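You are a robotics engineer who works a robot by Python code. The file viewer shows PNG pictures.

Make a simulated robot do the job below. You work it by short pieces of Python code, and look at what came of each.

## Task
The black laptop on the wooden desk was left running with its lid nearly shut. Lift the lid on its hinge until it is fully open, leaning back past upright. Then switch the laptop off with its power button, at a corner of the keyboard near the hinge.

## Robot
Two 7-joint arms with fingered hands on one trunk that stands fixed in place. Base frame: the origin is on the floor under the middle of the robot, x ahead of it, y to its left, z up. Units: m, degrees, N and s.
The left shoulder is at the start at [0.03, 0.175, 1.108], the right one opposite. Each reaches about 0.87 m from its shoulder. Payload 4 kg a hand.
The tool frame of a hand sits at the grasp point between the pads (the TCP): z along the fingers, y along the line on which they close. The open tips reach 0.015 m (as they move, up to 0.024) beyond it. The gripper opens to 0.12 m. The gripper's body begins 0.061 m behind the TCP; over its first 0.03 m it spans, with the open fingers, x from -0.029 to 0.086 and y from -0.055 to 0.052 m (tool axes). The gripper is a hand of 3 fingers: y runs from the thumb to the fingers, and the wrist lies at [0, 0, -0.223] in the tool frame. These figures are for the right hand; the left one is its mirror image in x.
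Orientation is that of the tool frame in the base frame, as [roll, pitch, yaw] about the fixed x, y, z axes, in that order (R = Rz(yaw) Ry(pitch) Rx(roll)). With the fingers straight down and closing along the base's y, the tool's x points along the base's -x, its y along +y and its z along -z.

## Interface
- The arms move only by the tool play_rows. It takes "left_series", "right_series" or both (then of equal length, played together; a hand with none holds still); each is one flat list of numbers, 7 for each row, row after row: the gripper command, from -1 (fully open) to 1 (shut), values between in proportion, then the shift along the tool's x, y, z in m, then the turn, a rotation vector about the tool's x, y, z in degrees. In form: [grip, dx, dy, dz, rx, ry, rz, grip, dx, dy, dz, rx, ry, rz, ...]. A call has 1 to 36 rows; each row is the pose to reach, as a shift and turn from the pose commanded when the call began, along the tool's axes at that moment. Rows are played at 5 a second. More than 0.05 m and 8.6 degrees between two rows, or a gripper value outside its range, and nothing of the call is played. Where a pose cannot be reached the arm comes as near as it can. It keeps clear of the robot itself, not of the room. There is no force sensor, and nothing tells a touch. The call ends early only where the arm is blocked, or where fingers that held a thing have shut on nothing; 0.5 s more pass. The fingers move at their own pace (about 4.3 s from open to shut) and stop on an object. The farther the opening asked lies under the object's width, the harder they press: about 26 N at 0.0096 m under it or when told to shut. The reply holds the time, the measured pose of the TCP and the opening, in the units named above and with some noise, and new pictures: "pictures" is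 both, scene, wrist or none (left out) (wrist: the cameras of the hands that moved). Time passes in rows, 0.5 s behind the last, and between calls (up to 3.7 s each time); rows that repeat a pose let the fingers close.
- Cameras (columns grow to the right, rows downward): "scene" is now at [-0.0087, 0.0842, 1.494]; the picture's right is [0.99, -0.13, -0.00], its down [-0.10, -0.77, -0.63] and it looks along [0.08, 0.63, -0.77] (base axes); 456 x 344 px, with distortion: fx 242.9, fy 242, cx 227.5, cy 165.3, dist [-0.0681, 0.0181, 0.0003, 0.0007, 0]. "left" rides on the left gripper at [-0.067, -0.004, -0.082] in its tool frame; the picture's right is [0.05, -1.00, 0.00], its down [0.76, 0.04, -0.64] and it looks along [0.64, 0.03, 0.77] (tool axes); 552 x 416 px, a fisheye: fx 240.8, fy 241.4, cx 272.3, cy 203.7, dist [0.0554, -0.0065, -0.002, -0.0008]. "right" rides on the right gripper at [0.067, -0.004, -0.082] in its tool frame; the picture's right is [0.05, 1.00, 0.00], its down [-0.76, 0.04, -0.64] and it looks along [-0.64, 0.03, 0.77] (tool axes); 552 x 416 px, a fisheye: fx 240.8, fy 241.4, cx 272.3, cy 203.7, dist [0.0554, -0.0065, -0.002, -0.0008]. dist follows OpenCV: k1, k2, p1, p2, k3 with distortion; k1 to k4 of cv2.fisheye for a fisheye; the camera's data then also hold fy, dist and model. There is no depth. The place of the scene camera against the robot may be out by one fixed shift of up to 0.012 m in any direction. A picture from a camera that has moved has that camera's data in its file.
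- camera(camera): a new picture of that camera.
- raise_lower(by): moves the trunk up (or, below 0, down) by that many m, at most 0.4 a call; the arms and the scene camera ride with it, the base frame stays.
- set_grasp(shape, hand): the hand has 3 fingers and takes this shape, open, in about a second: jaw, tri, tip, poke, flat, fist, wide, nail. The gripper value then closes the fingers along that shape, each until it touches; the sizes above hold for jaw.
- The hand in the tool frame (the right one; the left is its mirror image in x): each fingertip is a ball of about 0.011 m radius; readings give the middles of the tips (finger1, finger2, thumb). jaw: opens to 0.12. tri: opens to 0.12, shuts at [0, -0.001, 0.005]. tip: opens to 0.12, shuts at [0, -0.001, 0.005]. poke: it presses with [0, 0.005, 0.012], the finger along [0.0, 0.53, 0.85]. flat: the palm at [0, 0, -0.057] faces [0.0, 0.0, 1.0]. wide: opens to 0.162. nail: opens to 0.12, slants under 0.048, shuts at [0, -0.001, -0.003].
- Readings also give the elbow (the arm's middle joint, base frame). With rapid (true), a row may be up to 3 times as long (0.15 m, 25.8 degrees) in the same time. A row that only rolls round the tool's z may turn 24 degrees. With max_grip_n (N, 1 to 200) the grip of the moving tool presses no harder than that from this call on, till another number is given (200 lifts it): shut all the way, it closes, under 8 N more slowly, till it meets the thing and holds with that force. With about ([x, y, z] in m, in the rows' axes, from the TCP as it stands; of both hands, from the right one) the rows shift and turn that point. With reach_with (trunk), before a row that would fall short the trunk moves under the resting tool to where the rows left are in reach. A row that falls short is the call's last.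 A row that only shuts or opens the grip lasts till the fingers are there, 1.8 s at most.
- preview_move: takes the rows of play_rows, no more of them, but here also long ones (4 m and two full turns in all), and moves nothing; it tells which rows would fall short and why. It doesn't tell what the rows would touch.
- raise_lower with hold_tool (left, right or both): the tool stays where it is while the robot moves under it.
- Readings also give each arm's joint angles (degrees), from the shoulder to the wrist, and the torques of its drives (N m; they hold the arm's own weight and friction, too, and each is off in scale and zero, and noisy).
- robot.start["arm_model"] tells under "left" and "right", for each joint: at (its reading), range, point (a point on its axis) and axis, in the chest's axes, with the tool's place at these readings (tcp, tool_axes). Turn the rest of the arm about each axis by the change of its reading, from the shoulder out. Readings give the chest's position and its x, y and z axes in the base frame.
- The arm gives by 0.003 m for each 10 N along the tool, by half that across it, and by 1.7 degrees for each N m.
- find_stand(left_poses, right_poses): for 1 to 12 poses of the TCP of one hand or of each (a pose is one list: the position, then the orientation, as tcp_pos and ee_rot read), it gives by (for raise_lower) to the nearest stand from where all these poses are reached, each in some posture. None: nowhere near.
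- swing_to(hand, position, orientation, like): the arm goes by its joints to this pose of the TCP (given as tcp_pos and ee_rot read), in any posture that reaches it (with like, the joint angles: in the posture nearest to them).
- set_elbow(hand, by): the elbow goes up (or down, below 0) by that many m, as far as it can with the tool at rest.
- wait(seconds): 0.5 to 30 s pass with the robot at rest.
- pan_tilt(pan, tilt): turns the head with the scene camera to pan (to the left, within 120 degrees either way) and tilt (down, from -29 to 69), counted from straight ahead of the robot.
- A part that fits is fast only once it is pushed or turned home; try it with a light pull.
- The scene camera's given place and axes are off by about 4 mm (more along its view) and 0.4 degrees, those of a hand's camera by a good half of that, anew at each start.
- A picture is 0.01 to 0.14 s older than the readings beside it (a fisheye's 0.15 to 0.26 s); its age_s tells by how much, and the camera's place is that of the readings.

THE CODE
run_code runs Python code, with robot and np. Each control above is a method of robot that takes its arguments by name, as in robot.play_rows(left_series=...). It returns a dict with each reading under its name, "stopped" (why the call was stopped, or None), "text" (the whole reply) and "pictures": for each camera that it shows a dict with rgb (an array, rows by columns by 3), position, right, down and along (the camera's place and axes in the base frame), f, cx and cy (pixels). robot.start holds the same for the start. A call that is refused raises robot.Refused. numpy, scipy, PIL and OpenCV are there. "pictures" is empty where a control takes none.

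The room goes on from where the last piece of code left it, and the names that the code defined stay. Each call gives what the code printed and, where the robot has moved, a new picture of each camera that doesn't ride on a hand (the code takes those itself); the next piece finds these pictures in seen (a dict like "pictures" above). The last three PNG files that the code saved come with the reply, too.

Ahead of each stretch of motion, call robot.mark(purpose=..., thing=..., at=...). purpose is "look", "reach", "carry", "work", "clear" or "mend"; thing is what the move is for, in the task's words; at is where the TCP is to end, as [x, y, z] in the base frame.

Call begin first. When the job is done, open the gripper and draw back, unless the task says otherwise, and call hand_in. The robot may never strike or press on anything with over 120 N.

Request:
begin()

```text
The code runs in /workdir/runs/start0.
t: 0.0
left_tcp_pos: [0.1519, 0.5416, 1.0987]
left_ee_rot: [180.0, 0.0, 180.0]
left_width: 0.1199
left_shape: jaw
left_fingertips: [[-0.0147, 0.0715, 0.0049], [0.0148, 0.071, 0.0052], [0.0, -0.0716, 0.0034]]
left_joint angles: [37.0, -9.1, -24.9, 106.3, -14.4, 64.7, 32.0]
left_joint torques: [-0.57, -7.39, 2.03, -5.84, -0.02, -0.02, 0.05]
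left_elbow: [0.0055, 0.29, 1.4207]
right_tcp_pos: [0.4435, 0.0574, 1.1517]
right_ee_rot: [-180.0, 0.0, -179.9]
right_width: 0.12
right_shape: jaw
right_fingertips: [[0.015, 0.0701, 0.0048], [-0.0153, 0.0699, 0.0046], [0.0, -0.0717, 0.0032]]
right_joint angles: [-31.7, 34.9, 8.2, 77.6, -20.3, 81.5, -45.6]
right_joint torques: [-4.92, -18.19, 2.42, -4.45, 0.26, 0.22, 0.11]
right_elbow: [0.2164, -0.1489, 1.3872]
trunk travel left (down, up): [-0.17, 0.37]
chest position: [-0.0, -0.0002, 1.1094]
chest axes: [[1.0, 0.0, -0.0002], [0.0, 1.0, -0.0001], [0.0002, 0.0001, 1.0]]
head pan, tilt: [82.6, 50.6]
at 0 s; pictures: scene
```

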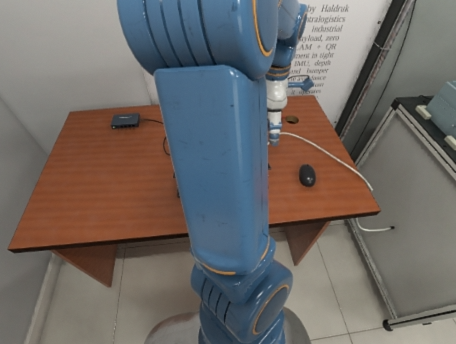

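```python
from PIL import Image
import cv2, json
print({k:(v if k not in('pictures','text') else None) for k,v in robot.start.items()})
def save(p,name,s=2):
    im=Image.fromarray(p['rgb']); im=im.resize((im.width*s,im.height*s),Image.LANCZOS); im.save(name)
P={}
for c in ['scene','left','right']:
    r=robot.camera(camera=c); p=r['pictures'][c]; P[c]=p
    print(c,{k:v for k,v in p.items() if k!='rgb'})
    save(p,c+'.png')
```

```text
{'stopped': None, 'text': None, 't': 0.0, 'left_tcp_pos': [0.1519, 0.5416, 1.0987], 'left_ee_rot': [180.0, 0.0, 180.0], 'left_width': 0.1199, 'left_shape': 'jaw', 'left_fingertips': [[-0.0147, 0.0715, 0.0049], [0.0148, 0.071, 0.0052], [0.0, -0.0716, 0.0034]], 'left_joint angles': [37.0, -9.1, -24.9, 106.3, -14.4, 64.7, 32.0], 'left_joint torques': [-0.57, -7.39, 2.03, -5.84, -0.02, -0.02, 0.05], 'left_elbow': [0.0055, 0.29, 1.4207], 'right_tcp_pos': [0.4435, 0.0574, 1.1517], 'right_ee_rot': [-180.0, 0.0, -179.9], 'right_width': 0.12, 'right_shape': 'jaw', 'right_fingertips': [[0.015, 0.0701, 0.0048], [-0.0153, 0.0699, 0.0046], [0.0, -0.0717, 0.0032]], 'right_joint angles': [-31.7, 34.9, 8.2, 77.6, -20.3, 81.5, -45.6], 'right_joint torques': [-4.92, -18.19, 2.42, -4.45, 0.26, 0.22, 0.11], 'right_elbow': [0.2164, -0.1489, 1.3872], 'trunk travel left (down, up)': [-0.17, 0.37], 'chest position': [-0.0, -0.0002, 1.1094], 'chest axes': [[1.0, 0.0, -0.0002], [0.0, 1.0, -0.0001], [0.0002, 0.0001, 1.0]], 'head pan, tilt': [82.6, 50.6], 'pictures': None, 'arm_model': {'left': {'at': [36.97, -9.09, -24.92, 106.25, -14.43, 64.68, 31.98], 'range': [[-129.0, 129.0], [-84.0, 118.0], [-147.0, 147.0], [2.0, 147.0], [-164.0, 164.0], [-115.0, 115.0], [-172.0, 172.0]], 'point': [[0.0298, 0.1201, -0.1501], [0.0297, 0.1749, 0.0002], [0.0171, 0.1998, 0.0961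], [0.0043, 0.2893, 0.3138], [0.0517, 0.382, 0.3033], [0.1517, 0.5422, 0.214], [0.1517, 0.5422, 0.144]], 'axis': [[-0.0002, 0.3428, 0.9394], [-0.6013, 0.7506, -0.2741], [0.1265, -0.2493, -0.9602], [-0.8778, 0.4227, -0.2254], [-0.479, -0.7667, 0.4275], [-0.8481, 0.5298, -0.0002], [-0.0002, -0.0001, 1.0]], 'slides': [False, False, False, False, False, False, False], 'tcp': [0.1518, 0.5422, -0.0086], 'tool_axes': [[-1.0, 0.0001, -0.0002], [0.0001, 1.0, 0.0001], [0.0002, 0.0001, -1.0]]}, 'right': {'at': [-31.72, 34.88, 8.16, 77.56, -20.35, 81.51, -45.58], 'range': [[-129.0, 129.0], [-84.0, 118.0], [-147.0, 147.0], [2.0, 147.0], [-164.0, 164.0], [-115.0, 115.0], [-172.0, 172.0]], 'point': [[0.0298, -0.1202, -0.1501], [0.0297, -0.1751, 0.0002], [0.0783, -0.175, 0.0874], [0.2137, -0.1492, 0.2786], [0.2955, -0.0866, 0.2975], [0.4431, 0.058, 0.2667], [0.4431, 0.058, 0.1967]], 'axis': [[0.0002, 0.343, -0.9394], [-0.5259, 0.799, 0.2916], [0.4862, 0.0011, 0.8738], [-0.6197, 0.7055, 0.3439], [0.7064, 0.6923, -0.1474], [-0.6999, 0.7142, -0.0001], [0.0002, 0.0001, -1.0]], 'slides': [False, False, False, False, False, False, False], 'tcp': [0.4431, 0.0581, 0.0441], 'tool_axes': [[-1.0, 0.0, -0.0002], [0.0, 1.0, 0.0001], [0.0002, 0.0001, -1.0]]}}}
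scene {'position': array([-0.0087,  0.0842,  1.494 ]), 'right': array([ 9.916e-01, -1.290e-01, -2.000e-04]), 'down': array([-0.0999, -0.7664, -0.6346]), 'along': array([ 0.0817,  0.6293, -0.7728]), 'f': 242.9, 'cx': 227.5, 'cy': 165.3, 'fy': 242.0, 'dist': array([-0.0681,  0.0181,  0.0003,  0.0007,  0.    ]), 'model': 'radial', 'age_s': 0.03}
left {'position': array([0.218 , 0.5397, 1.1813]), 'right': array([-5.310e-02, -9.986e-01,  1.000e-04]), 'down': array([-0.7637,  0.0407,  0.6443]), 'along': array([-0.6434,  0.0342, -0.7647]), 'f': 240.8, 'cx': 272.3, 'cy': 203.7, 'fy': 241.4, 'dist': array([ 0.0554, -0.0065, -0.002 , -0.0008]), 'model': 'fisheye', 'age_s': 0.209}
right {'position': array([0.3777, 0.0543, 1.2345]), 'right': array([-0.0532,  0.9985,  0.0031]), 'down': array([0.7656, 0.0388, 0.6421]), 'along': array([ 0.641 ,  0.0365, -0.7666]), 'f': 240.8, 'cx': 272.3, 'cy': 203.7, 'fy': 241.4, 'dist': array([ 0.0554, -0.0065, -0.002 , -0.0008]), 'model': 'fisheye', 'age_s': 0.258}
at 0 s; pictures: scene.png, left.png, right.png
```

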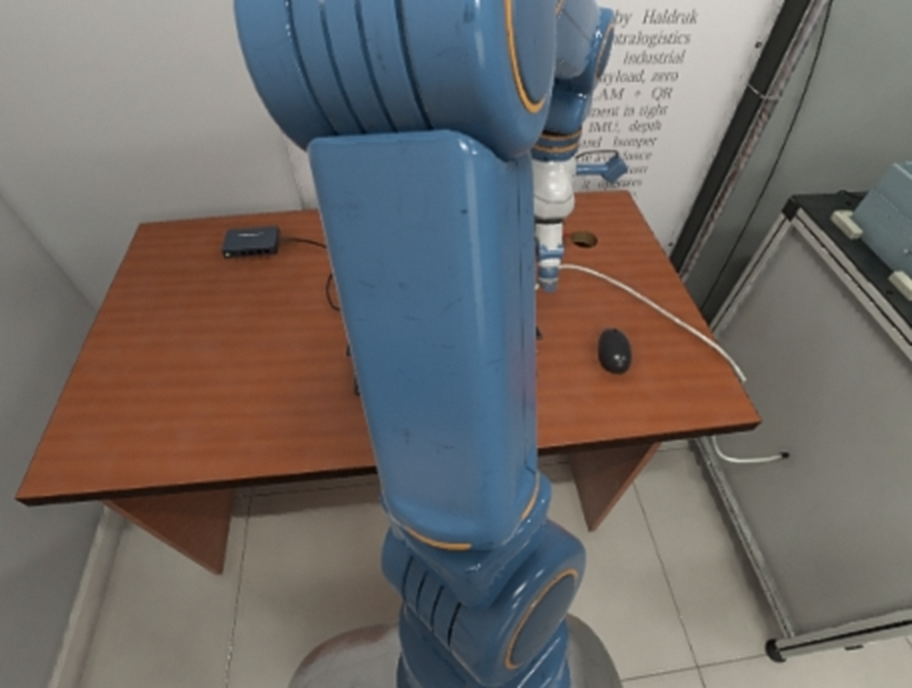

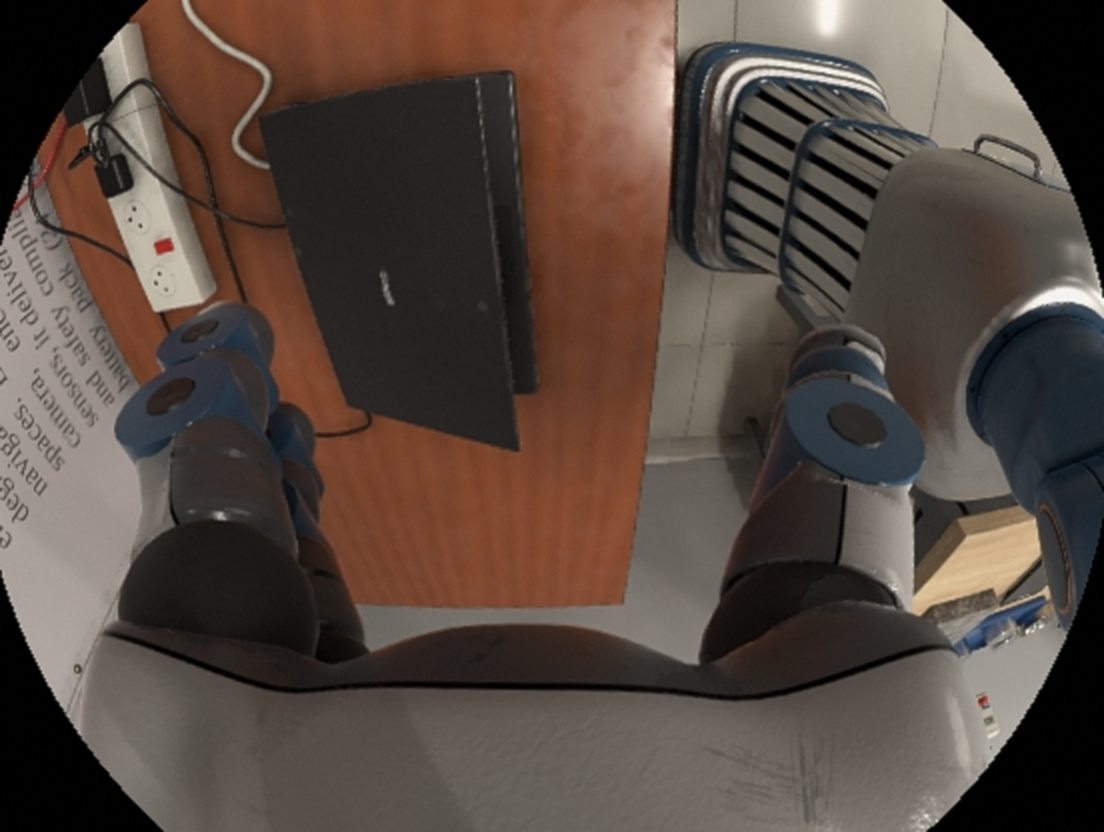

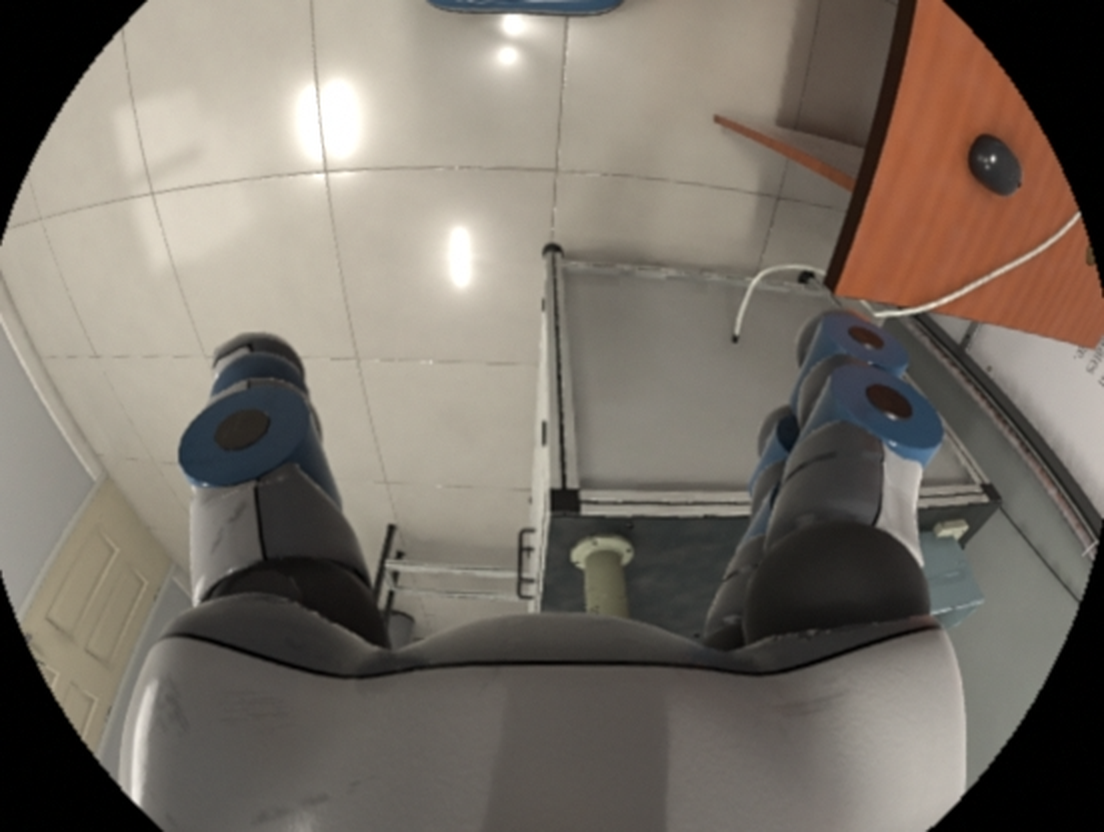

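```python
from scipy.spatial.transform import Rotation as Rot
from scipy.optimize import least_squares
np.set_printoptions(precision=4,suppress=True)
def K(p): return np.array([[p['f'],0,p['cx']],[0,p['fy'],p['cy']],[0,0,1.]])
def Rc(p): return np.array([p['right'],p['down'],p['along']]).T
def ray(p,u,v):
    pt=np.array([[[u,v]]],float)
    if p['model']=='fisheye':
        x=(u-p['cx'])/p['f']; y=(v-p['cy'])/p['fy']; td=np.hypot(x,y); k=p['dist']; t=td
        for i in range(30):
            t-= (t*(1+k[0]*t**2+k[1]*t**4+k[2]*t**6+k[3]*t**8)-td)/(1+3*k[0]*t**2+5*k[1]*t**4+7*k[2]*t**6+9*k[3]*t**8)
        d=np.array([np.sin(t)*x/td,np.sin(t)*y/td,np.cos(t)])
    else:
        n=cv2.undistortPoints(pt,K(p),np.array(p['dist']))[0,0]; d=np.array([n[0],n[1],1.])
    d=Rc(p)@d
    return np.array(p['position']),d/np.linalg.norm(d)
def proj(p,X):
    X=np.atleast_2d(np.array(X,float)); c=(X-p['position'])@Rc(p)
    if p['model']=='fisheye':
        r=np.hypot(c[:,0],c[:,1]); t=np.arctan2(r,c[:,2]); k=p['dist']
        td=t*(1+k[0]*t**2+k[1]*t**4+k[2]*t**6+k[3]*t**8)
        return np.c_[p['f']*td*c[:,0]/r+p['cx'],p['fy']*td*c[:,1]/r+p['cy']]
    return cv2.projectPoints(c,np.zeros(3),np.zeros(3),K(p),np.array(p['dist']))[0][:,0]
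def onz(p,u,v,z):
    o,d=ray(p,u,v); return o+d*(z-o[2])/d[2]
def tri(*obs):
    A=np.zeros((3,3));b=np.zeros(3);rs=[ray(*o) for o in obs]
    for o,d in rs:
        M=np.eye(3)-np.outer(d,d);A+=M;b+=M@o
    X=np.linalg.solve(A,b)
    return X,[round(float(np.linalg.norm(np.cross(X-o,d))),4) for o,d in rs]
def crop(p,box,s,name,gamma=1.0,pts=None):
    a=(255*(p['rgb']/255.)**gamma).astype(np.uint8)
    im=Image.fromarray(a).crop(box); im=im.resize((im.width*s,im.height*s),Image.BICUBIC); a=np.array(im)
    if pts is not None:
        for u,v in pts: cv2.circle(a,(int((u-box[0]+.5)*s),int((v-box[1]+.5)*s)),2,(0,255,0),-1)
    for u in range((box[0]//20+1)*20,box[2],20):
        x=int((u-box[0]+.5)*s); cv2.line(a,(x,0),(x,8),(255,255,0),1); cv2.putText(a,str(u),(x-12,20),0,0.4,(255,255,0),1)
    for v in range((box[1]//20+1)*20,box[3],20):
        y=int((v-box[1]+.5)*s); cv2.line(a,(0,y),(8,y),(255,255,0),1); cv2.putText(a,str(v),(10,y+4),0,0.4,(255,255,0),1)
    Image.fromarray(a).save(name)
print(tri((P['scene'],8,249),(P['left'],311.3,301.3)))
print(tri((P['scene'],380,211),(P['right'],418,146)))
print(tri((P['scene'],307,175),(P['right'],497,82)))
crop(P['left'],(110,20,290,240),5,'a.png',0.6)
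crop(P['scene'],(140,100,320,240),6,'b.png',0.7)
```

```text
(array([-0.6815,  0.4345,  0.7371]), [0.0066, 0.0066])
(array([0.5796, 0.4191, 0.748 ]), [0.0044, 0.0044])
(array([0.3706, 0.6056, 0.7462]), [0.0007, 0.0007])
at 0 s; pictures: a.png, b.png
```

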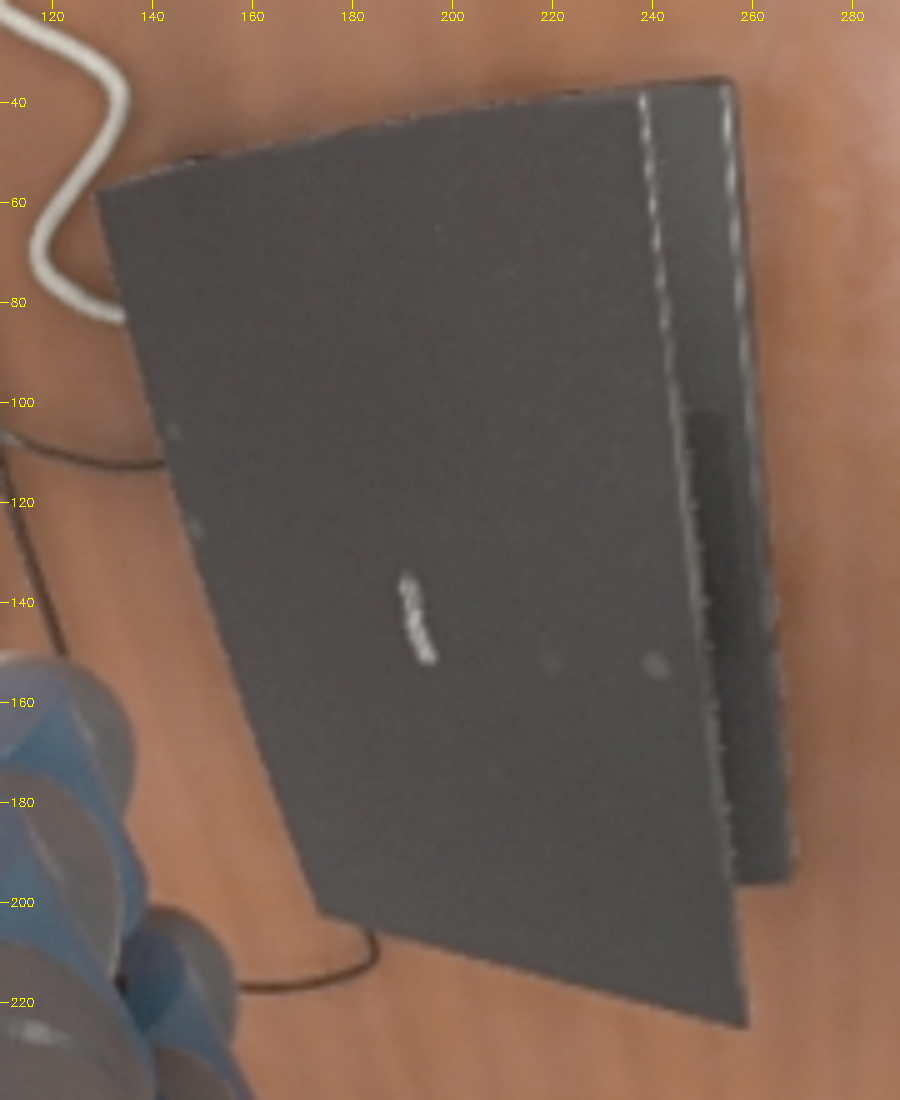

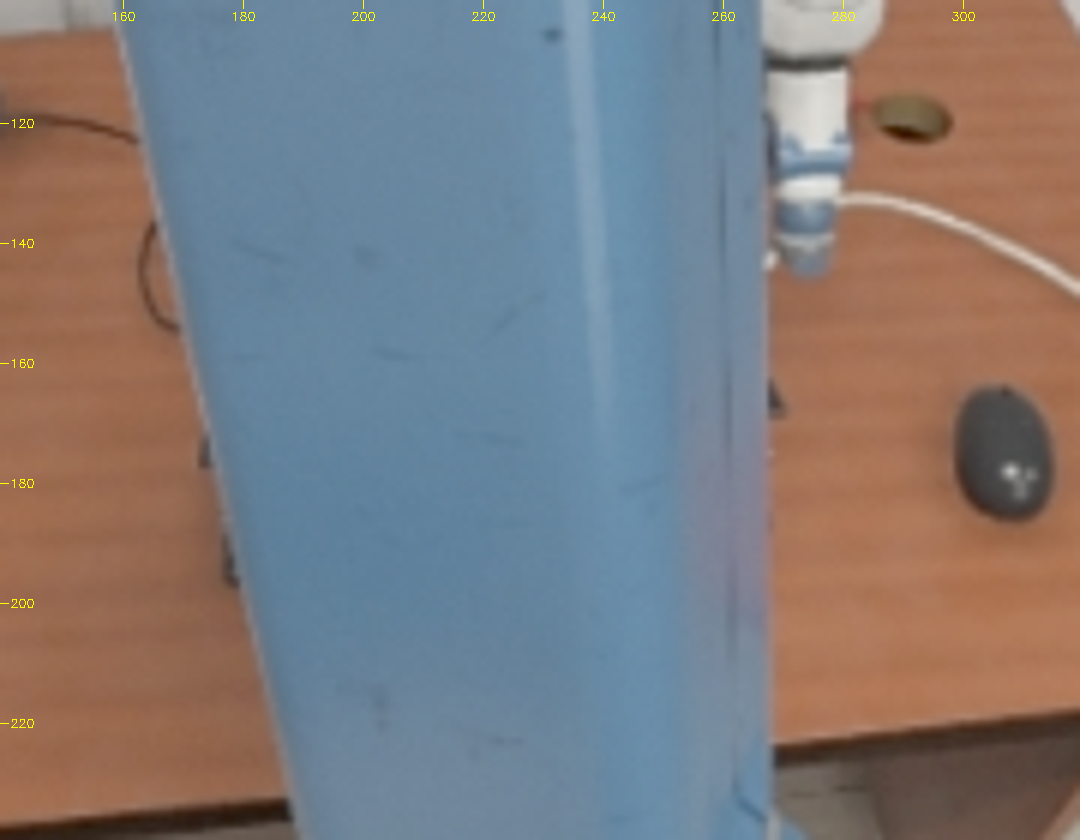

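```python
print('lid FL',tri((P['scene'],172.6,177.3),(P['left'],259.3,225)))
print('lid FR',tri((P['scene'],270.8,169),(P['left'],238,38.5)))
print('base FL',tri((P['scene'],176.7,196),(P['left'],268,196)))
for z in [0.73,0.74,0.75,0.76,0.77]:
    print(z,'hingeR',onz(P['left'],128.5,57.5,z),'hingeL',onz(P['left'],173,202,z),'baseFR',onz(P['left'],255,36,z),'baseFL',onz(P['left'],267.5,196,z))
for z in [0.73,0.74,0.75]:
    print(z,[onz(P['left'],u,v,z) for u,v in [(338,5),(334,120),(324,220),(311.3,301.3)]],[onz(P['scene'],u,v,z) for u,v in [(8,249),(150,236),(300,220),(380,211),(70,111.5),(315,95.5)]])
for z in [0.82,0.83,0.84,0.85]:
    print(z,onz(P['left'],259.3,225,z),onz(P['left'],238,38.5,z),onz(P['scene'],172.6,177.3,z),onz(P['scene'],270.8,169,z))
```

```text
lid FL (array([-0.1277,  0.5862,  0.839 ]), [0.0029, 0.0029])
lid FR (array([0.2096, 0.5859, 0.8328]), [0.0012, 0.0012])
base FL (array([-0.1283,  0.5703,  0.746 ]), [0.0037, 0.0037])
0.73 hingeR [0.2118 0.8116 0.73  ] hingeL [-0.1425  0.8132  0.73  ] baseFR [0.2102 0.5695 0.73  ] baseFL [-0.1372  0.5701  0.73  ]
0.74 hingeR [0.212  0.8056 0.74  ] hingeL [-0.1346  0.8071  0.74  ] baseFR [0.2104 0.5688 0.74  ] baseFL [-0.1293  0.5694  0.74  ]
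0.75 hingeR [0.2121 0.7995 0.75  ] hingeL [-0.1266  0.8011  0.75  ] baseFR [0.2105 0.5681 0.75  ] baseFL [-0.1214  0.5687  0.75  ]
0.76 hingeR [0.2123 0.7935 0.76  ] hingeL [-0.1186  0.795   0.76  ] baseFR [0.2107 0.5675 0.76  ] baseFL [-0.1135  0.568   0.76  ]
0.77 hingeR [0.2124 0.7875 0.77  ] hingeL [-0.1106  0.789   0.77  ] baseFR [0.2109 0.5668 0.77  ] baseFL [-0.1057  0.5674  0.77  ]
0.73 [array([0.2628, 0.4279, 0.73  ]), array([0.0473, 0.4266, 0.73  ]), array([-0.225 ,  0.4267,  0.73  ]), array([-0.6843,  0.4297,  0.73  ])] [array([-0.6944,  0.4441,  0.73  ]), array([-0.2222,  0.4376,  0.73  ]), array([0.2889, 0.4304, 0.73  ]), array([0.5893, 0.4233, 0.73  ]), array([-0.6898,  1.1705,  0.73  ]), array([0.6066, 1.1333, 0.73  ])]
0.74 [array([0.2618, 0.4304, 0.74  ]), array([0.0511, 0.4291, 0.74  ]), array([-0.2152,  0.4292,  0.74  ]), array([-0.6643,  0.4322,  0.74  ])] [array([-0.6855,  0.4393,  0.74  ]), array([-0.2194,  0.433 ,  0.74  ]), array([0.285 , 0.4258, 0.74  ]), array([0.5815, 0.4189, 0.74  ]), array([-0.6809,  1.1562,  0.74  ]), array([0.5985, 1.1195, 0.74  ])]
0.75 [array([0.2609, 0.4328, 0.75  ]), array([0.0549, 0.4316, 0.75  ]), array([-0.2054,  0.4317,  0.75  ]), array([-0.6443,  0.4346,  0.75  ])] [array([-0.6765,  0.4346,  0.75  ]), array([-0.2166,  0.4283,  0.75  ]), array([0.2811, 0.4213, 0.75  ]), array([0.5737, 0.4145, 0.75  ]), array([-0.672,  1.142,  0.75 ]), array([0.5905, 1.1058, 0.75  ])]
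0.82 [-0.1435  0.5866  0.82  ] [0.2104 0.587  0.82  ] [-0.133   0.6041  0.82  ] [0.2129 0.5963 0.82  ]
0.83 [-0.1335  0.5853  0.83  ] [0.2106 0.5857 0.83  ] [-0.1311  0.5964  0.83  ] [0.2096 0.5887 0.83  ]
0.84 [-0.1235  0.584   0.84  ] [0.2108 0.5844 0.84  ] [-0.1293  0.5887  0.84  ] [0.2063 0.5811 0.84  ]
0.85 [-0.1135  0.5827  0.85  ] [0.211  0.5831 0.85  ] [-0.1274  0.581   0.85  ] [0.203  0.5735 0.85  ]
at 0 s; pictures: none, as the robot has not moved
```

```python
robot.mark(purpose="reach",thing="laptop lid",at=[0.04,0.605,0.795])
r=robot.set_grasp(shape='poke',hand='left'); print(r['text'])
p=robot.camera(camera='left')['pictures']['left']; P['left1']=p; save(p,'left.png')
M=robot.start['arm_model']['left']
def fk(q,chest=np.array([0,0,1.1094])):
    R=np.eye(3);t=np.zeros(3);pts=[]
    for i in range(7):
        a=np.array(M['axis'][i]);a=a/np.linalg.norm(a);c=np.array(M['point'][i])
        pts.append(R@c+t+chest)
        Ri=Rot.from_rotvec(a*np.radians(q[i]-M['at'][i])).as_matrix()
        t=R@(c-Ri@c)+t;R=R@Ri
    return R@np.array(M['tcp'])+t+chest,R@np.array(M['tool_axes']).T,np.array(pts)
lo,hi=np.array(M['range']).T
def ik(pos,R,q0,w=1e-4):
    def f(q):
        p,Rr,_=fk(q); return np.r_[p-pos,0.3*Rot.from_matrix(Rr@R.T).as_rotvec(),w*np.radians(q-q0)]
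    s=least_squares(f,np.clip(q0,lo+1,hi-1),bounds=(lo,hi)); return s.x,np.linalg.norm(s.fun[:6])
R0=np.diag([-1.,1,-1])
def Rt(a): return Rot.from_euler('x',a,degrees=True).as_matrix()@R0   # a: lean of fingers from straight down toward +y
rng=np.random.default_rng(0);sol=[]
for i in range(40):
    q,e=ik(np.array([0.04,0.55,0.81]),Rt(47),rng.uniform(lo,hi))
    if e<1e-3: sol.append((q,fk(q)[2][3]))
for q,e in sorted(sol,key=lambda s:s[1][2]): print(q.round(0),e.round(3))
```

```text
t: 1.6
left_tcp_pos: [0.1519, 0.5416, 1.0987]
left_ee_rot: [180.0, 0.0, 180.0]
left_width: 0.0
left_shape: poke
left_fingertips: [[-0.0149, 0.0255, -0.0162], [0.0155, 0.0247, -0.0151], [0.0002, -0.0015, 0.0015]]
left_joint angles: [37.0, -9.1, -24.9, 106.3, -14.4, 64.7, 32.0]
left_joint torques: [-0.51, -7.43, 2.07, -5.79, -0.01, -0.09, 0.04]
left_elbow: [0.0055, 0.29, 1.4207]
right_tcp_pos: [0.4435, 0.0574, 1.1517]
right_ee_rot: [-180.0, 0.0, -179.9]
right_width: 0.12
right_shape: jaw
right_fingertips: [[0.015, 0.0701, 0.0048], [-0.0153, 0.0699, 0.0046], [0.0, -0.0717, 0.0032]]
right_joint angles: [-31.7, 34.9, 8.2, 77.6, -20.3, 81.5, -45.6]
right_joint torques: [-5.07, -18.05, 2.31, -4.43, 0.27, 0.22, 0.11]
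right_elbow: [0.2164, -0.1489, 1.3872]
trunk travel left (down, up): [-0.17, 0.37]
chest position: [-0.0, -0.0002, 1.1094]
chest axes: [[1.0, 0.0, -0.0002], [0.0, 1.0, -0.0001], [0.0002, 0.0001, 1.0]]
head pan, tilt: [82.6, 50.6]
[ 17. 110. -82. 146.  -9. -79. 108.] [0.317 0.251 0.956]
[ -34.  -69. -117.  146.    8.  -76.  -60.] [-0.213  0.404  1.139]
[ -35.  -68. -118.  146.    8.  -76.  -59.] [-0.212  0.405  1.14 ]
[ 31.  67. -61. 146.  -6. -72.  59.] [0.282 0.39  1.154]
[ 37.  58. -54. 146.  -4. -71.  47.] [0.245 0.418 1.192]
[ 41.  54. -49. 146.  -4. -71.  41.] [0.224 0.43  1.207]
[129.  49.  44. 146.   7. -73. -34.] [-0.12   0.454  1.218]
[ -53.  -48. -139.  146.    6.  -72.  -31.] [-0.109  0.458  1.224]
[ 53.  45. -37. 146.  -2. -70.  27.] [0.168 0.452 1.236]
[-125.  -44.  146.  146.   -1.  -70.   25.] [0.157 0.456 1.24 ]
[-124.  -44.  147.  146.   -1.  -70.   24.] [0.154 0.457 1.241]
[ 63.  41. -26. 146.  -0. -70.  18.] [0.127 0.464 1.249]
[102.  38.  15. 146.   4. -71. -10.] [-0.009  0.474  1.255]
[ 72.  39. -17. 146.   1. -70.  11.] [0.094 0.469 1.255]
at 2 s; pictures: scene, left.png
```

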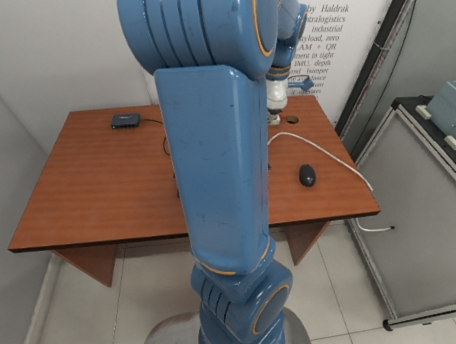

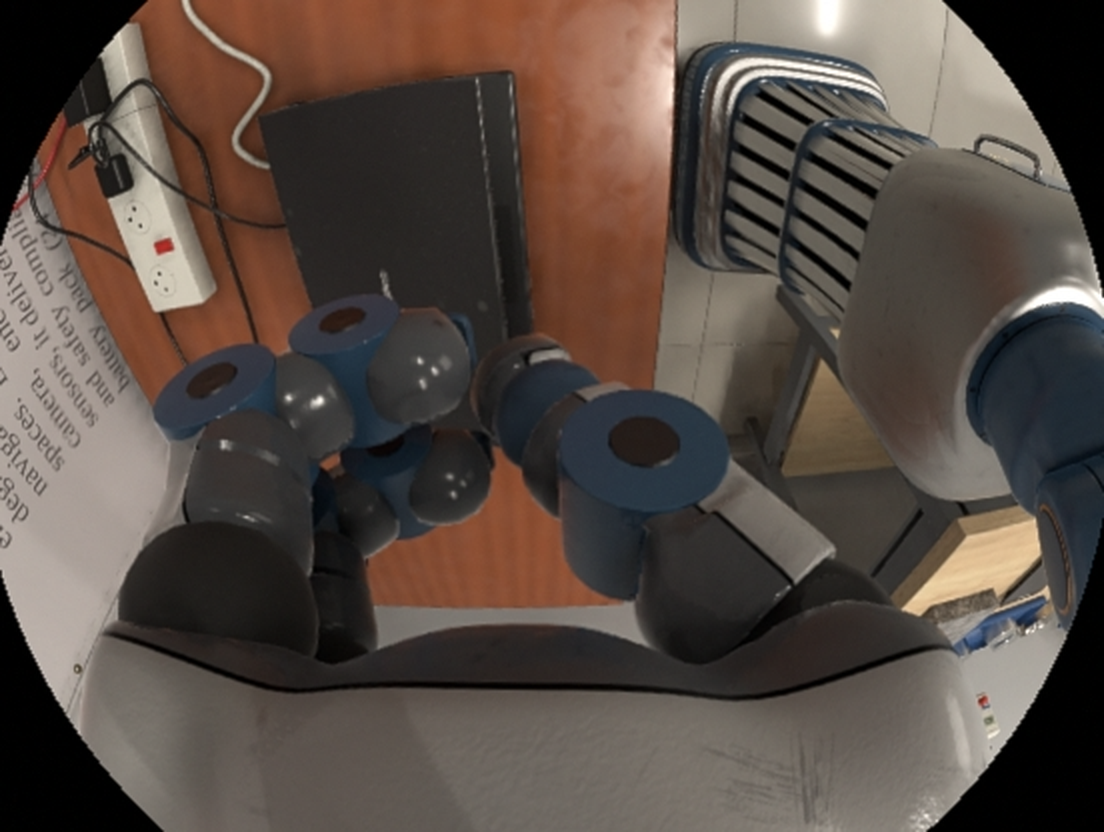

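```python
def RR(a,g,yaw=90): return (Rot.from_euler('x',a,degrees=True)*Rot.from_euler('y',g,degrees=True)*Rot.from_euler('z',yaw,degrees=True)).as_matrix()@R0
q0=np.array(r['left_joint angles'])
for pos,R in [([0.06,0.545,0.83],RR(68,30)),([0.045,0.60,0.80],RR(68,30)),([0.045,0.78,0.96],RR(68,30)),([0.045,0.94,0.91],RR(55,30))]:
    print(pos);sol=[]
    for i in range(25):
        q,e=ik(np.array(pos),R,np.array([rng.uniform(0,110),rng.uniform(20,100),rng.uniform(-90,40),120,0,-60,rng.uniform(-90,170)]))
        if e<1e-3: sol.append((q,fk(q)[2][3]))
    for q,e in sorted(sol,key=lambda s:s[1][0])[::3]: print('  ',q.round(0),e.round(3))
```

```text
[0.06, 0.545, 0.83]
   [  93.   60.   34.  134.   45. -115.   75.] [0.032 0.508 1.139]
   [  93.   60.   34.  134.   45. -115.   75.] [0.032 0.508 1.139]
   [  80.   54.   20.  134.   52. -105.   84.] [0.092 0.498 1.17 ]
   [ 65.  51.   4. 134.  58. -94.  92.] [0.152 0.476 1.191]
   [ 46.  53. -15. 134.  63. -81. 100.] [0.221 0.435 1.2  ]
   [ 45.  53. -16. 134.  63. -79. 100.] [0.226 0.431 1.2  ]
   [ 40.  54. -21. 134.  65. -75. 102.] [0.245 0.416 1.198]
   [ 36.  56. -25. 134.  65. -72. 104.] [0.259 0.403 1.196]
   [ 27.  60. -35. 134.  67. -63. 108.] [0.292 0.368 1.187]
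[0.045, 0.6, 0.8]
   [ 111.   71.   47.  124.   24. -115.   52.] [-0.059  0.497  1.081]
   [  94.   60.   29.  124.   39. -105.   70.] [0.024 0.508 1.138]
   [ 85.  56.  18. 124.  45. -98.  78.] [0.069 0.504 1.157]
   [ 75.  54.   8. 124.  49. -92.  83.] [0.109 0.495 1.169]
   [ 63.  54.  -5. 124.  54. -84.  90.] [0.158 0.477 1.176]
   [ 58.  55. -11. 124.  56. -80.  93.] [0.18  0.466 1.177]
   [ 41.  60. -30. 124.  60. -66. 102.] [0.248 0.422 1.168]
   [   3.  118.  -80.  124.  -22.  -12. -130.] [0.318 0.167 0.94 ]
   [ 19.  78. -54. 124.  63. -40. 119.] [0.331 0.32  1.106]
[0.045, 0.78, 0.96]
   [ 91.  33.  23. 104.  53. -68.  46.] [0.039 0.462 1.282]
   [ 74.  31.   1. 104.  57. -60.  52.] [0.086 0.45  1.292]
   [ 71.  31.  -3. 104.  58. -58.  53.] [0.094 0.447 1.293]
   [ 67.  31.  -8. 104.  59. -57.  55.] [0.104 0.445 1.294]
   [ 62.  32. -15. 104.  60. -54.  57.] [0.118 0.44  1.293]
   [ 51.  35. -30. 104.  62. -48.  61.] [0.151 0.43  1.289]
   [  25.   60.  -76.  104. -120.   17.  -88.] [0.281 0.376 1.203]
   [ 23.  73. -88. 104.  20.  -7. 142.] [0.308 0.357 1.146]
   [  25.   90. -102.  104.  -59.  -16. -124.] [0.317 0.339 1.059]
[0.045, 0.94, 0.91]
   [ 95.  68.  60.  40.  51. -60. -14.] [0.034 0.509 1.101]
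   [ 92.  65.  47.  40.  61. -57. -12.] [0.044 0.509 1.113]
   [ 92.  65.  46.  40.  62. -56. -11.] [0.045 0.509 1.114]
   [ 90.  63.  39.  40.  68. -54. -10.] [0.052 0.509 1.12 ]
   [ 87.  61.  28.  40.  76. -51.  -9.] [0.062 0.508 1.128]
   [ 82.  60.  13.  40.  88. -46.  -8.] [0.078 0.505 1.134]
   [ 80.  60.   6.  40.  94. -44.  -8.] [0.086 0.504 1.136]
   [ 60.  71. -70.  40.   7.  28. 141.] [0.161 0.483 1.098]
   [ 59.  73. -76.  40.  16.  29. 137.] [0.164 0.481 1.092]
at 2 s; pictures: none, as the robot has not moved
```

```python
pre=np.array([0.055,0.54,0.825]);Rpre=RR(68,30)
qg,e=ik(pre,Rpre,np.array([36,56,-25,134,65,-72,104.]));print(qg,e)
for t in np.linspace(0,1,11):
    p_,R_,pts=fk(q0+(qg-q0)*t);print(round(t,1),p_,R_[:,2],pts[5],pts[3])
cur={'p':np.array(r['left_tcp_pos']),'R':Rot.from_euler('xyz',r['left_ee_rot'],degrees=True).as_matrix()}
def rows(poses,g=-1):
    out=[]
    for p_,R_ in poses:
        out+=[g]+list(cur['R'].T@(np.array(p_)-cur['p']))+list(Rot.from_matrix(cur['R'].T@R_).as_rotvec(degrees=True))
    return [float(x) for x in out]
def line(p0,Ra,p1,Rb,n,ease=True):
    rv=Rot.from_matrix(Ra.T@Rb).as_rotvec();o=[]
    for i in range(1,n+1):
        t=i/n
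        if ease: t=0.5*t+0.5*t*t*(3-2*t)
        o.append((np.array(p0)+(np.array(p1)-p0)*t,Ra@Rot.from_rotvec(rv*t).as_matrix()))
    return o
L=line(cur['p'],cur['R'],pre,Rpre,20)
print(robot.preview_move(left_series=rows(L))['text'])
print(Rot.from_matrix(Rpre).as_euler('xyz',degrees=True))
```

```text
[ 36.393   57.1694 -25.078  134.6815  64.8648 -72.5625 105.6788] 3.7715398943215345e-09
0.0 [0.1517 0.5418 1.1006] [ 0.0001 -0.0011 -1.    ] [0.1516 0.5421 1.3232] [0.0043 0.2892 1.4232]
0.1 [0.2056 0.5502 1.051 ] [ 0.1163  0.0281 -0.9928] [0.1797 0.544  1.272 ] [0.0352 0.3111 1.4154]
0.2 [0.2471 0.5568 1.0025] [ 0.2047  0.0757 -0.9759] [0.2015 0.54   1.2198] [0.0659 0.3313 1.4034]
0.3 [0.2733 0.5634 0.9549] [ 0.2529  0.1482 -0.9561] [0.2169 0.5304 1.1677] [0.0961 0.3495 1.3874]
0.4 [0.2819 0.5702 0.9085] [ 0.251   0.2439 -0.9367] [0.226  0.5159 1.117 ] [0.1253 0.3654 1.3678]
0.5 [0.272  0.576  0.8654] [ 0.1939  0.3549 -0.9146] [0.2288 0.4969 1.0689] [0.1532 0.3789 1.3446]
0.6 [0.2445 0.5788 0.8288] [ 0.0838  0.4697 -0.8788] [0.2258 0.4742 1.0244] [0.1793 0.3897 1.3182]
0.7 [0.2024 0.5771 0.8032] [-0.0672  0.5773 -0.8138] [0.2174 0.4485 0.9843] [0.2034 0.3978 1.2891]
0.8 [0.1515 0.5698 0.7928] [-0.2364  0.6701 -0.7037] [0.2042 0.4206 0.9494] [0.2251 0.403  1.2575]
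0.9 [0.0995 0.5571 0.8002] [-0.3924  0.745  -0.5394] [0.1869 0.3912 0.9202] [0.244  0.4053 1.2239]
1.0 [0.055 0.54  0.825] [-0.5     0.803  -0.3244] [0.1663 0.3612 0.8972] [0.26   0.4046 1.1887]
left hand would fall short: row 10, 11, 12, 13, 14, 15, 16, 17, 18, 19, 20 (row 10: joint 4 at its end (1 is at the shoulder); short by 0.015 m and 6.0 degrees; another posture of the arm reaches the last pose; with reach_with the robot looks for a place from which the rows are in reach)
left fingertips at the last pose, as now bent (base frame): [[0.041, 0.521, 0.85], [0.041, 0.511, 0.821], [0.055, 0.543, 0.825]]
[150.  68. -90.]
at 2 s; pictures: scene
```

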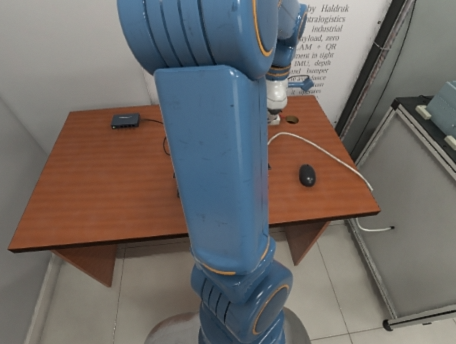

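```python
sh=np.array([0.03,0.175,1.109])
L=[];n=20
for i in range(1,n+1):
    t=i/n;t=0.6*t+0.4*t*t*(3-2*t)
    R_=RR(68*t**1.5,30*t,90*t)
    p_=cur['p']+(pre-cur['p'])*t+np.array([0.015,0.012,0])*4*t*(1-t)
    L.append((p_,R_));w=p_-0.223*R_[:,2]
    print(p_,w,round(np.linalg.norm(w-sh),3),round(np.degrees(Rot.from_matrix(R_.T@(L[-2][1] if i>1 else cur['R'])).magnitude()),1))
print(robot.preview_move(left_series=rows(L))['text'])
L2=L+[([0.045,0.60,0.805],RR(68,30)),([0.045,0.68,0.92],RR(68,30)),([0.045,0.78,0.96],RR(68,30)),([0.045,0.94,0.91],RR(55,30))]
print(robot.preview_move(left_series=rows(L2))['text'])
```

```text
[0.1506 0.5431 1.0897] [0.1545 0.5415 1.3127] 0.437 3.2
[0.149  0.5447 1.0792] [0.1573 0.5396 1.302 ] 0.432 3.8
[0.1469 0.5463 1.0674] [0.1602 0.5361 1.2898] 0.424 4.4
[0.1444 0.5478 1.0545] [0.1632 0.5307 1.276 ] 0.415 4.9
[0.1413 0.5493 1.0405] [0.1661 0.5236 1.2607] 0.404 5.5
[0.1378 0.5506 1.0258] [0.1688 0.5147 1.2437] 0.391 6.1
[0.1337 0.5516 1.0104] [0.1712 0.5041 1.225 ] 0.376 6.6
[0.1291 0.5523 0.9945] [0.1733 0.4921 1.2046] 0.361 7.0
[0.124  0.5527 0.9782] [0.175  0.479  1.1824] 0.345 7.4
[0.1184 0.5528 0.9618] [0.1762 0.465  1.1586] 0.329 7.8
[0.1124 0.5525 0.9455] [0.1769 0.4507 1.1331] 0.313 8.1
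[0.106  0.5519 0.9292] [0.1771 0.4364 1.1062] 0.3 8.3
[0.0994 0.551  0.9133] [0.1768 0.4225 1.0783] 0.289 8.4
[0.0925 0.5498 0.8979] [0.1761 0.4095 1.0498] 0.283 8.3
[0.0856 0.5484 0.8832] [0.175  0.3977 1.0211] 0.28 8.2
[0.0788 0.5468 0.8692] [0.1736 0.3873 0.9929] 0.281 7.9
[0.0721 0.545  0.8563] [0.1719 0.3784 0.9658] 0.286 7.5
[0.0659 0.5433 0.8445] [0.1701 0.3711 0.9405] 0.294 7.0
[0.0601 0.5416 0.834 ] [0.1683 0.3653 0.9174] 0.303 6.3
[0.055 0.54  0.825] [0.1665 0.3609 0.8973] 0.313 5.5
every row is in reach
left fingertips at the last pose, as now bent (base frame): [[0.041, 0.521, 0.85], [0.041, 0.511, 0.821], [0.055, 0.543, 0.825]]
every row is in reach
left fingertips at the last pose, as now bent (base frame): [[0.031, 0.927, 0.938], [0.031, 0.911, 0.913], [0.045, 0.943, 0.909]]
at 2 s; pictures: scene
```

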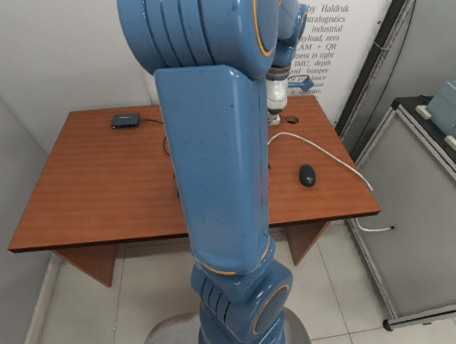

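```python
def play(poses,pics='both',**k):
    global r
    r=robot.play_rows(left_series=rows(poses),pictures=pics,**k)
    if r['stopped'] is None: cur['p'],cur['R']=np.array(poses[-1][0],float),poses[-1][1]
    else: cur['p'],cur['R']=np.array(r['left_tcp_pos']),Rot.from_euler('xyz',r['left_ee_rot'],degrees=True).as_matrix()
    print('\n'.join(l for l in r['text'].split('\n') if not l.startswith(('right','chest axes','head','trunk tr'))),'\nstopped',r['stopped'],'aim',np.array(poses[-1][0]))
    return r
robot.mark(purpose="reach",thing="laptop lid",at=[float(x) for x in pre])
play(L,'none')
for c in ['scene','left']:
    P[c+'2']=robot.camera(camera=c)['pictures'][c]; save(P[c+'2'],c+'.png')
```

```text
t: 7.8
left_tcp_pos: [0.0549, 0.5398, 0.8237]
left_ee_rot: [149.7, 67.9, -90.3]
left_width: 0.0
left_shape: poke
left_fingertips: [[-0.0152, 0.028, -0.017], [0.0146, 0.0286, -0.0164], [0.0002, -0.0015, 0.0015]]
left_joint angles: [-4.3, 101.8, -67.3, 134.8, 44.1, -15.3, 158.1]
left_joint torques: [-3.38, -9.91, -5.1, 3.33, 0.19, -0.3, 0.05]
left_elbow: [0.3558, 0.1559, 1.0293]
left joints allow a turn about the tool's z of: [360.0, -70.0]
chest position: [-0.0001, -0.0004, 1.1086] 
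stopped None aim [0.055 0.54  0.825]
at 8 s; pictures: scene, scene.png, left.png
```

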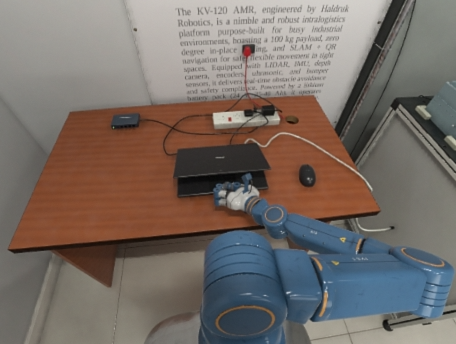

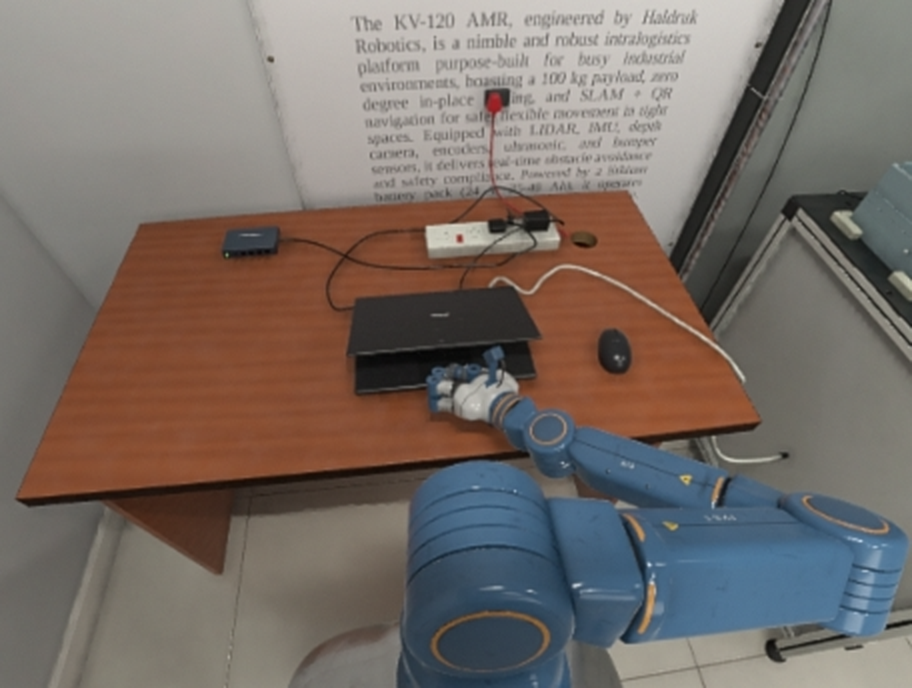

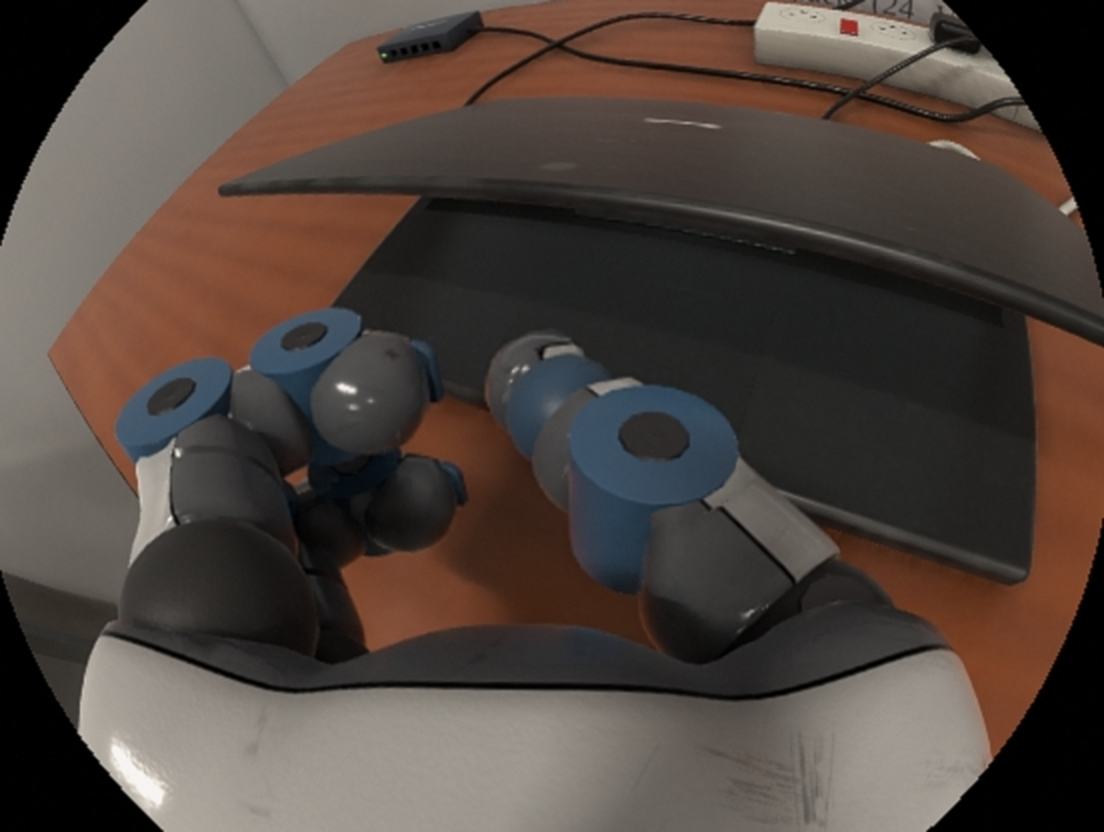

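```python
crop(P['scene2'],(160,130,290,210),8,'a.png',0.6)
crop(P['left2'],(90,30,330,180),5,'b.png',0.6)
crop(P['left2'],(330,30,552,310),4,'c.png',0.6)
```

```text
at 8 s; pictures: a.png, b.png, c.png
```

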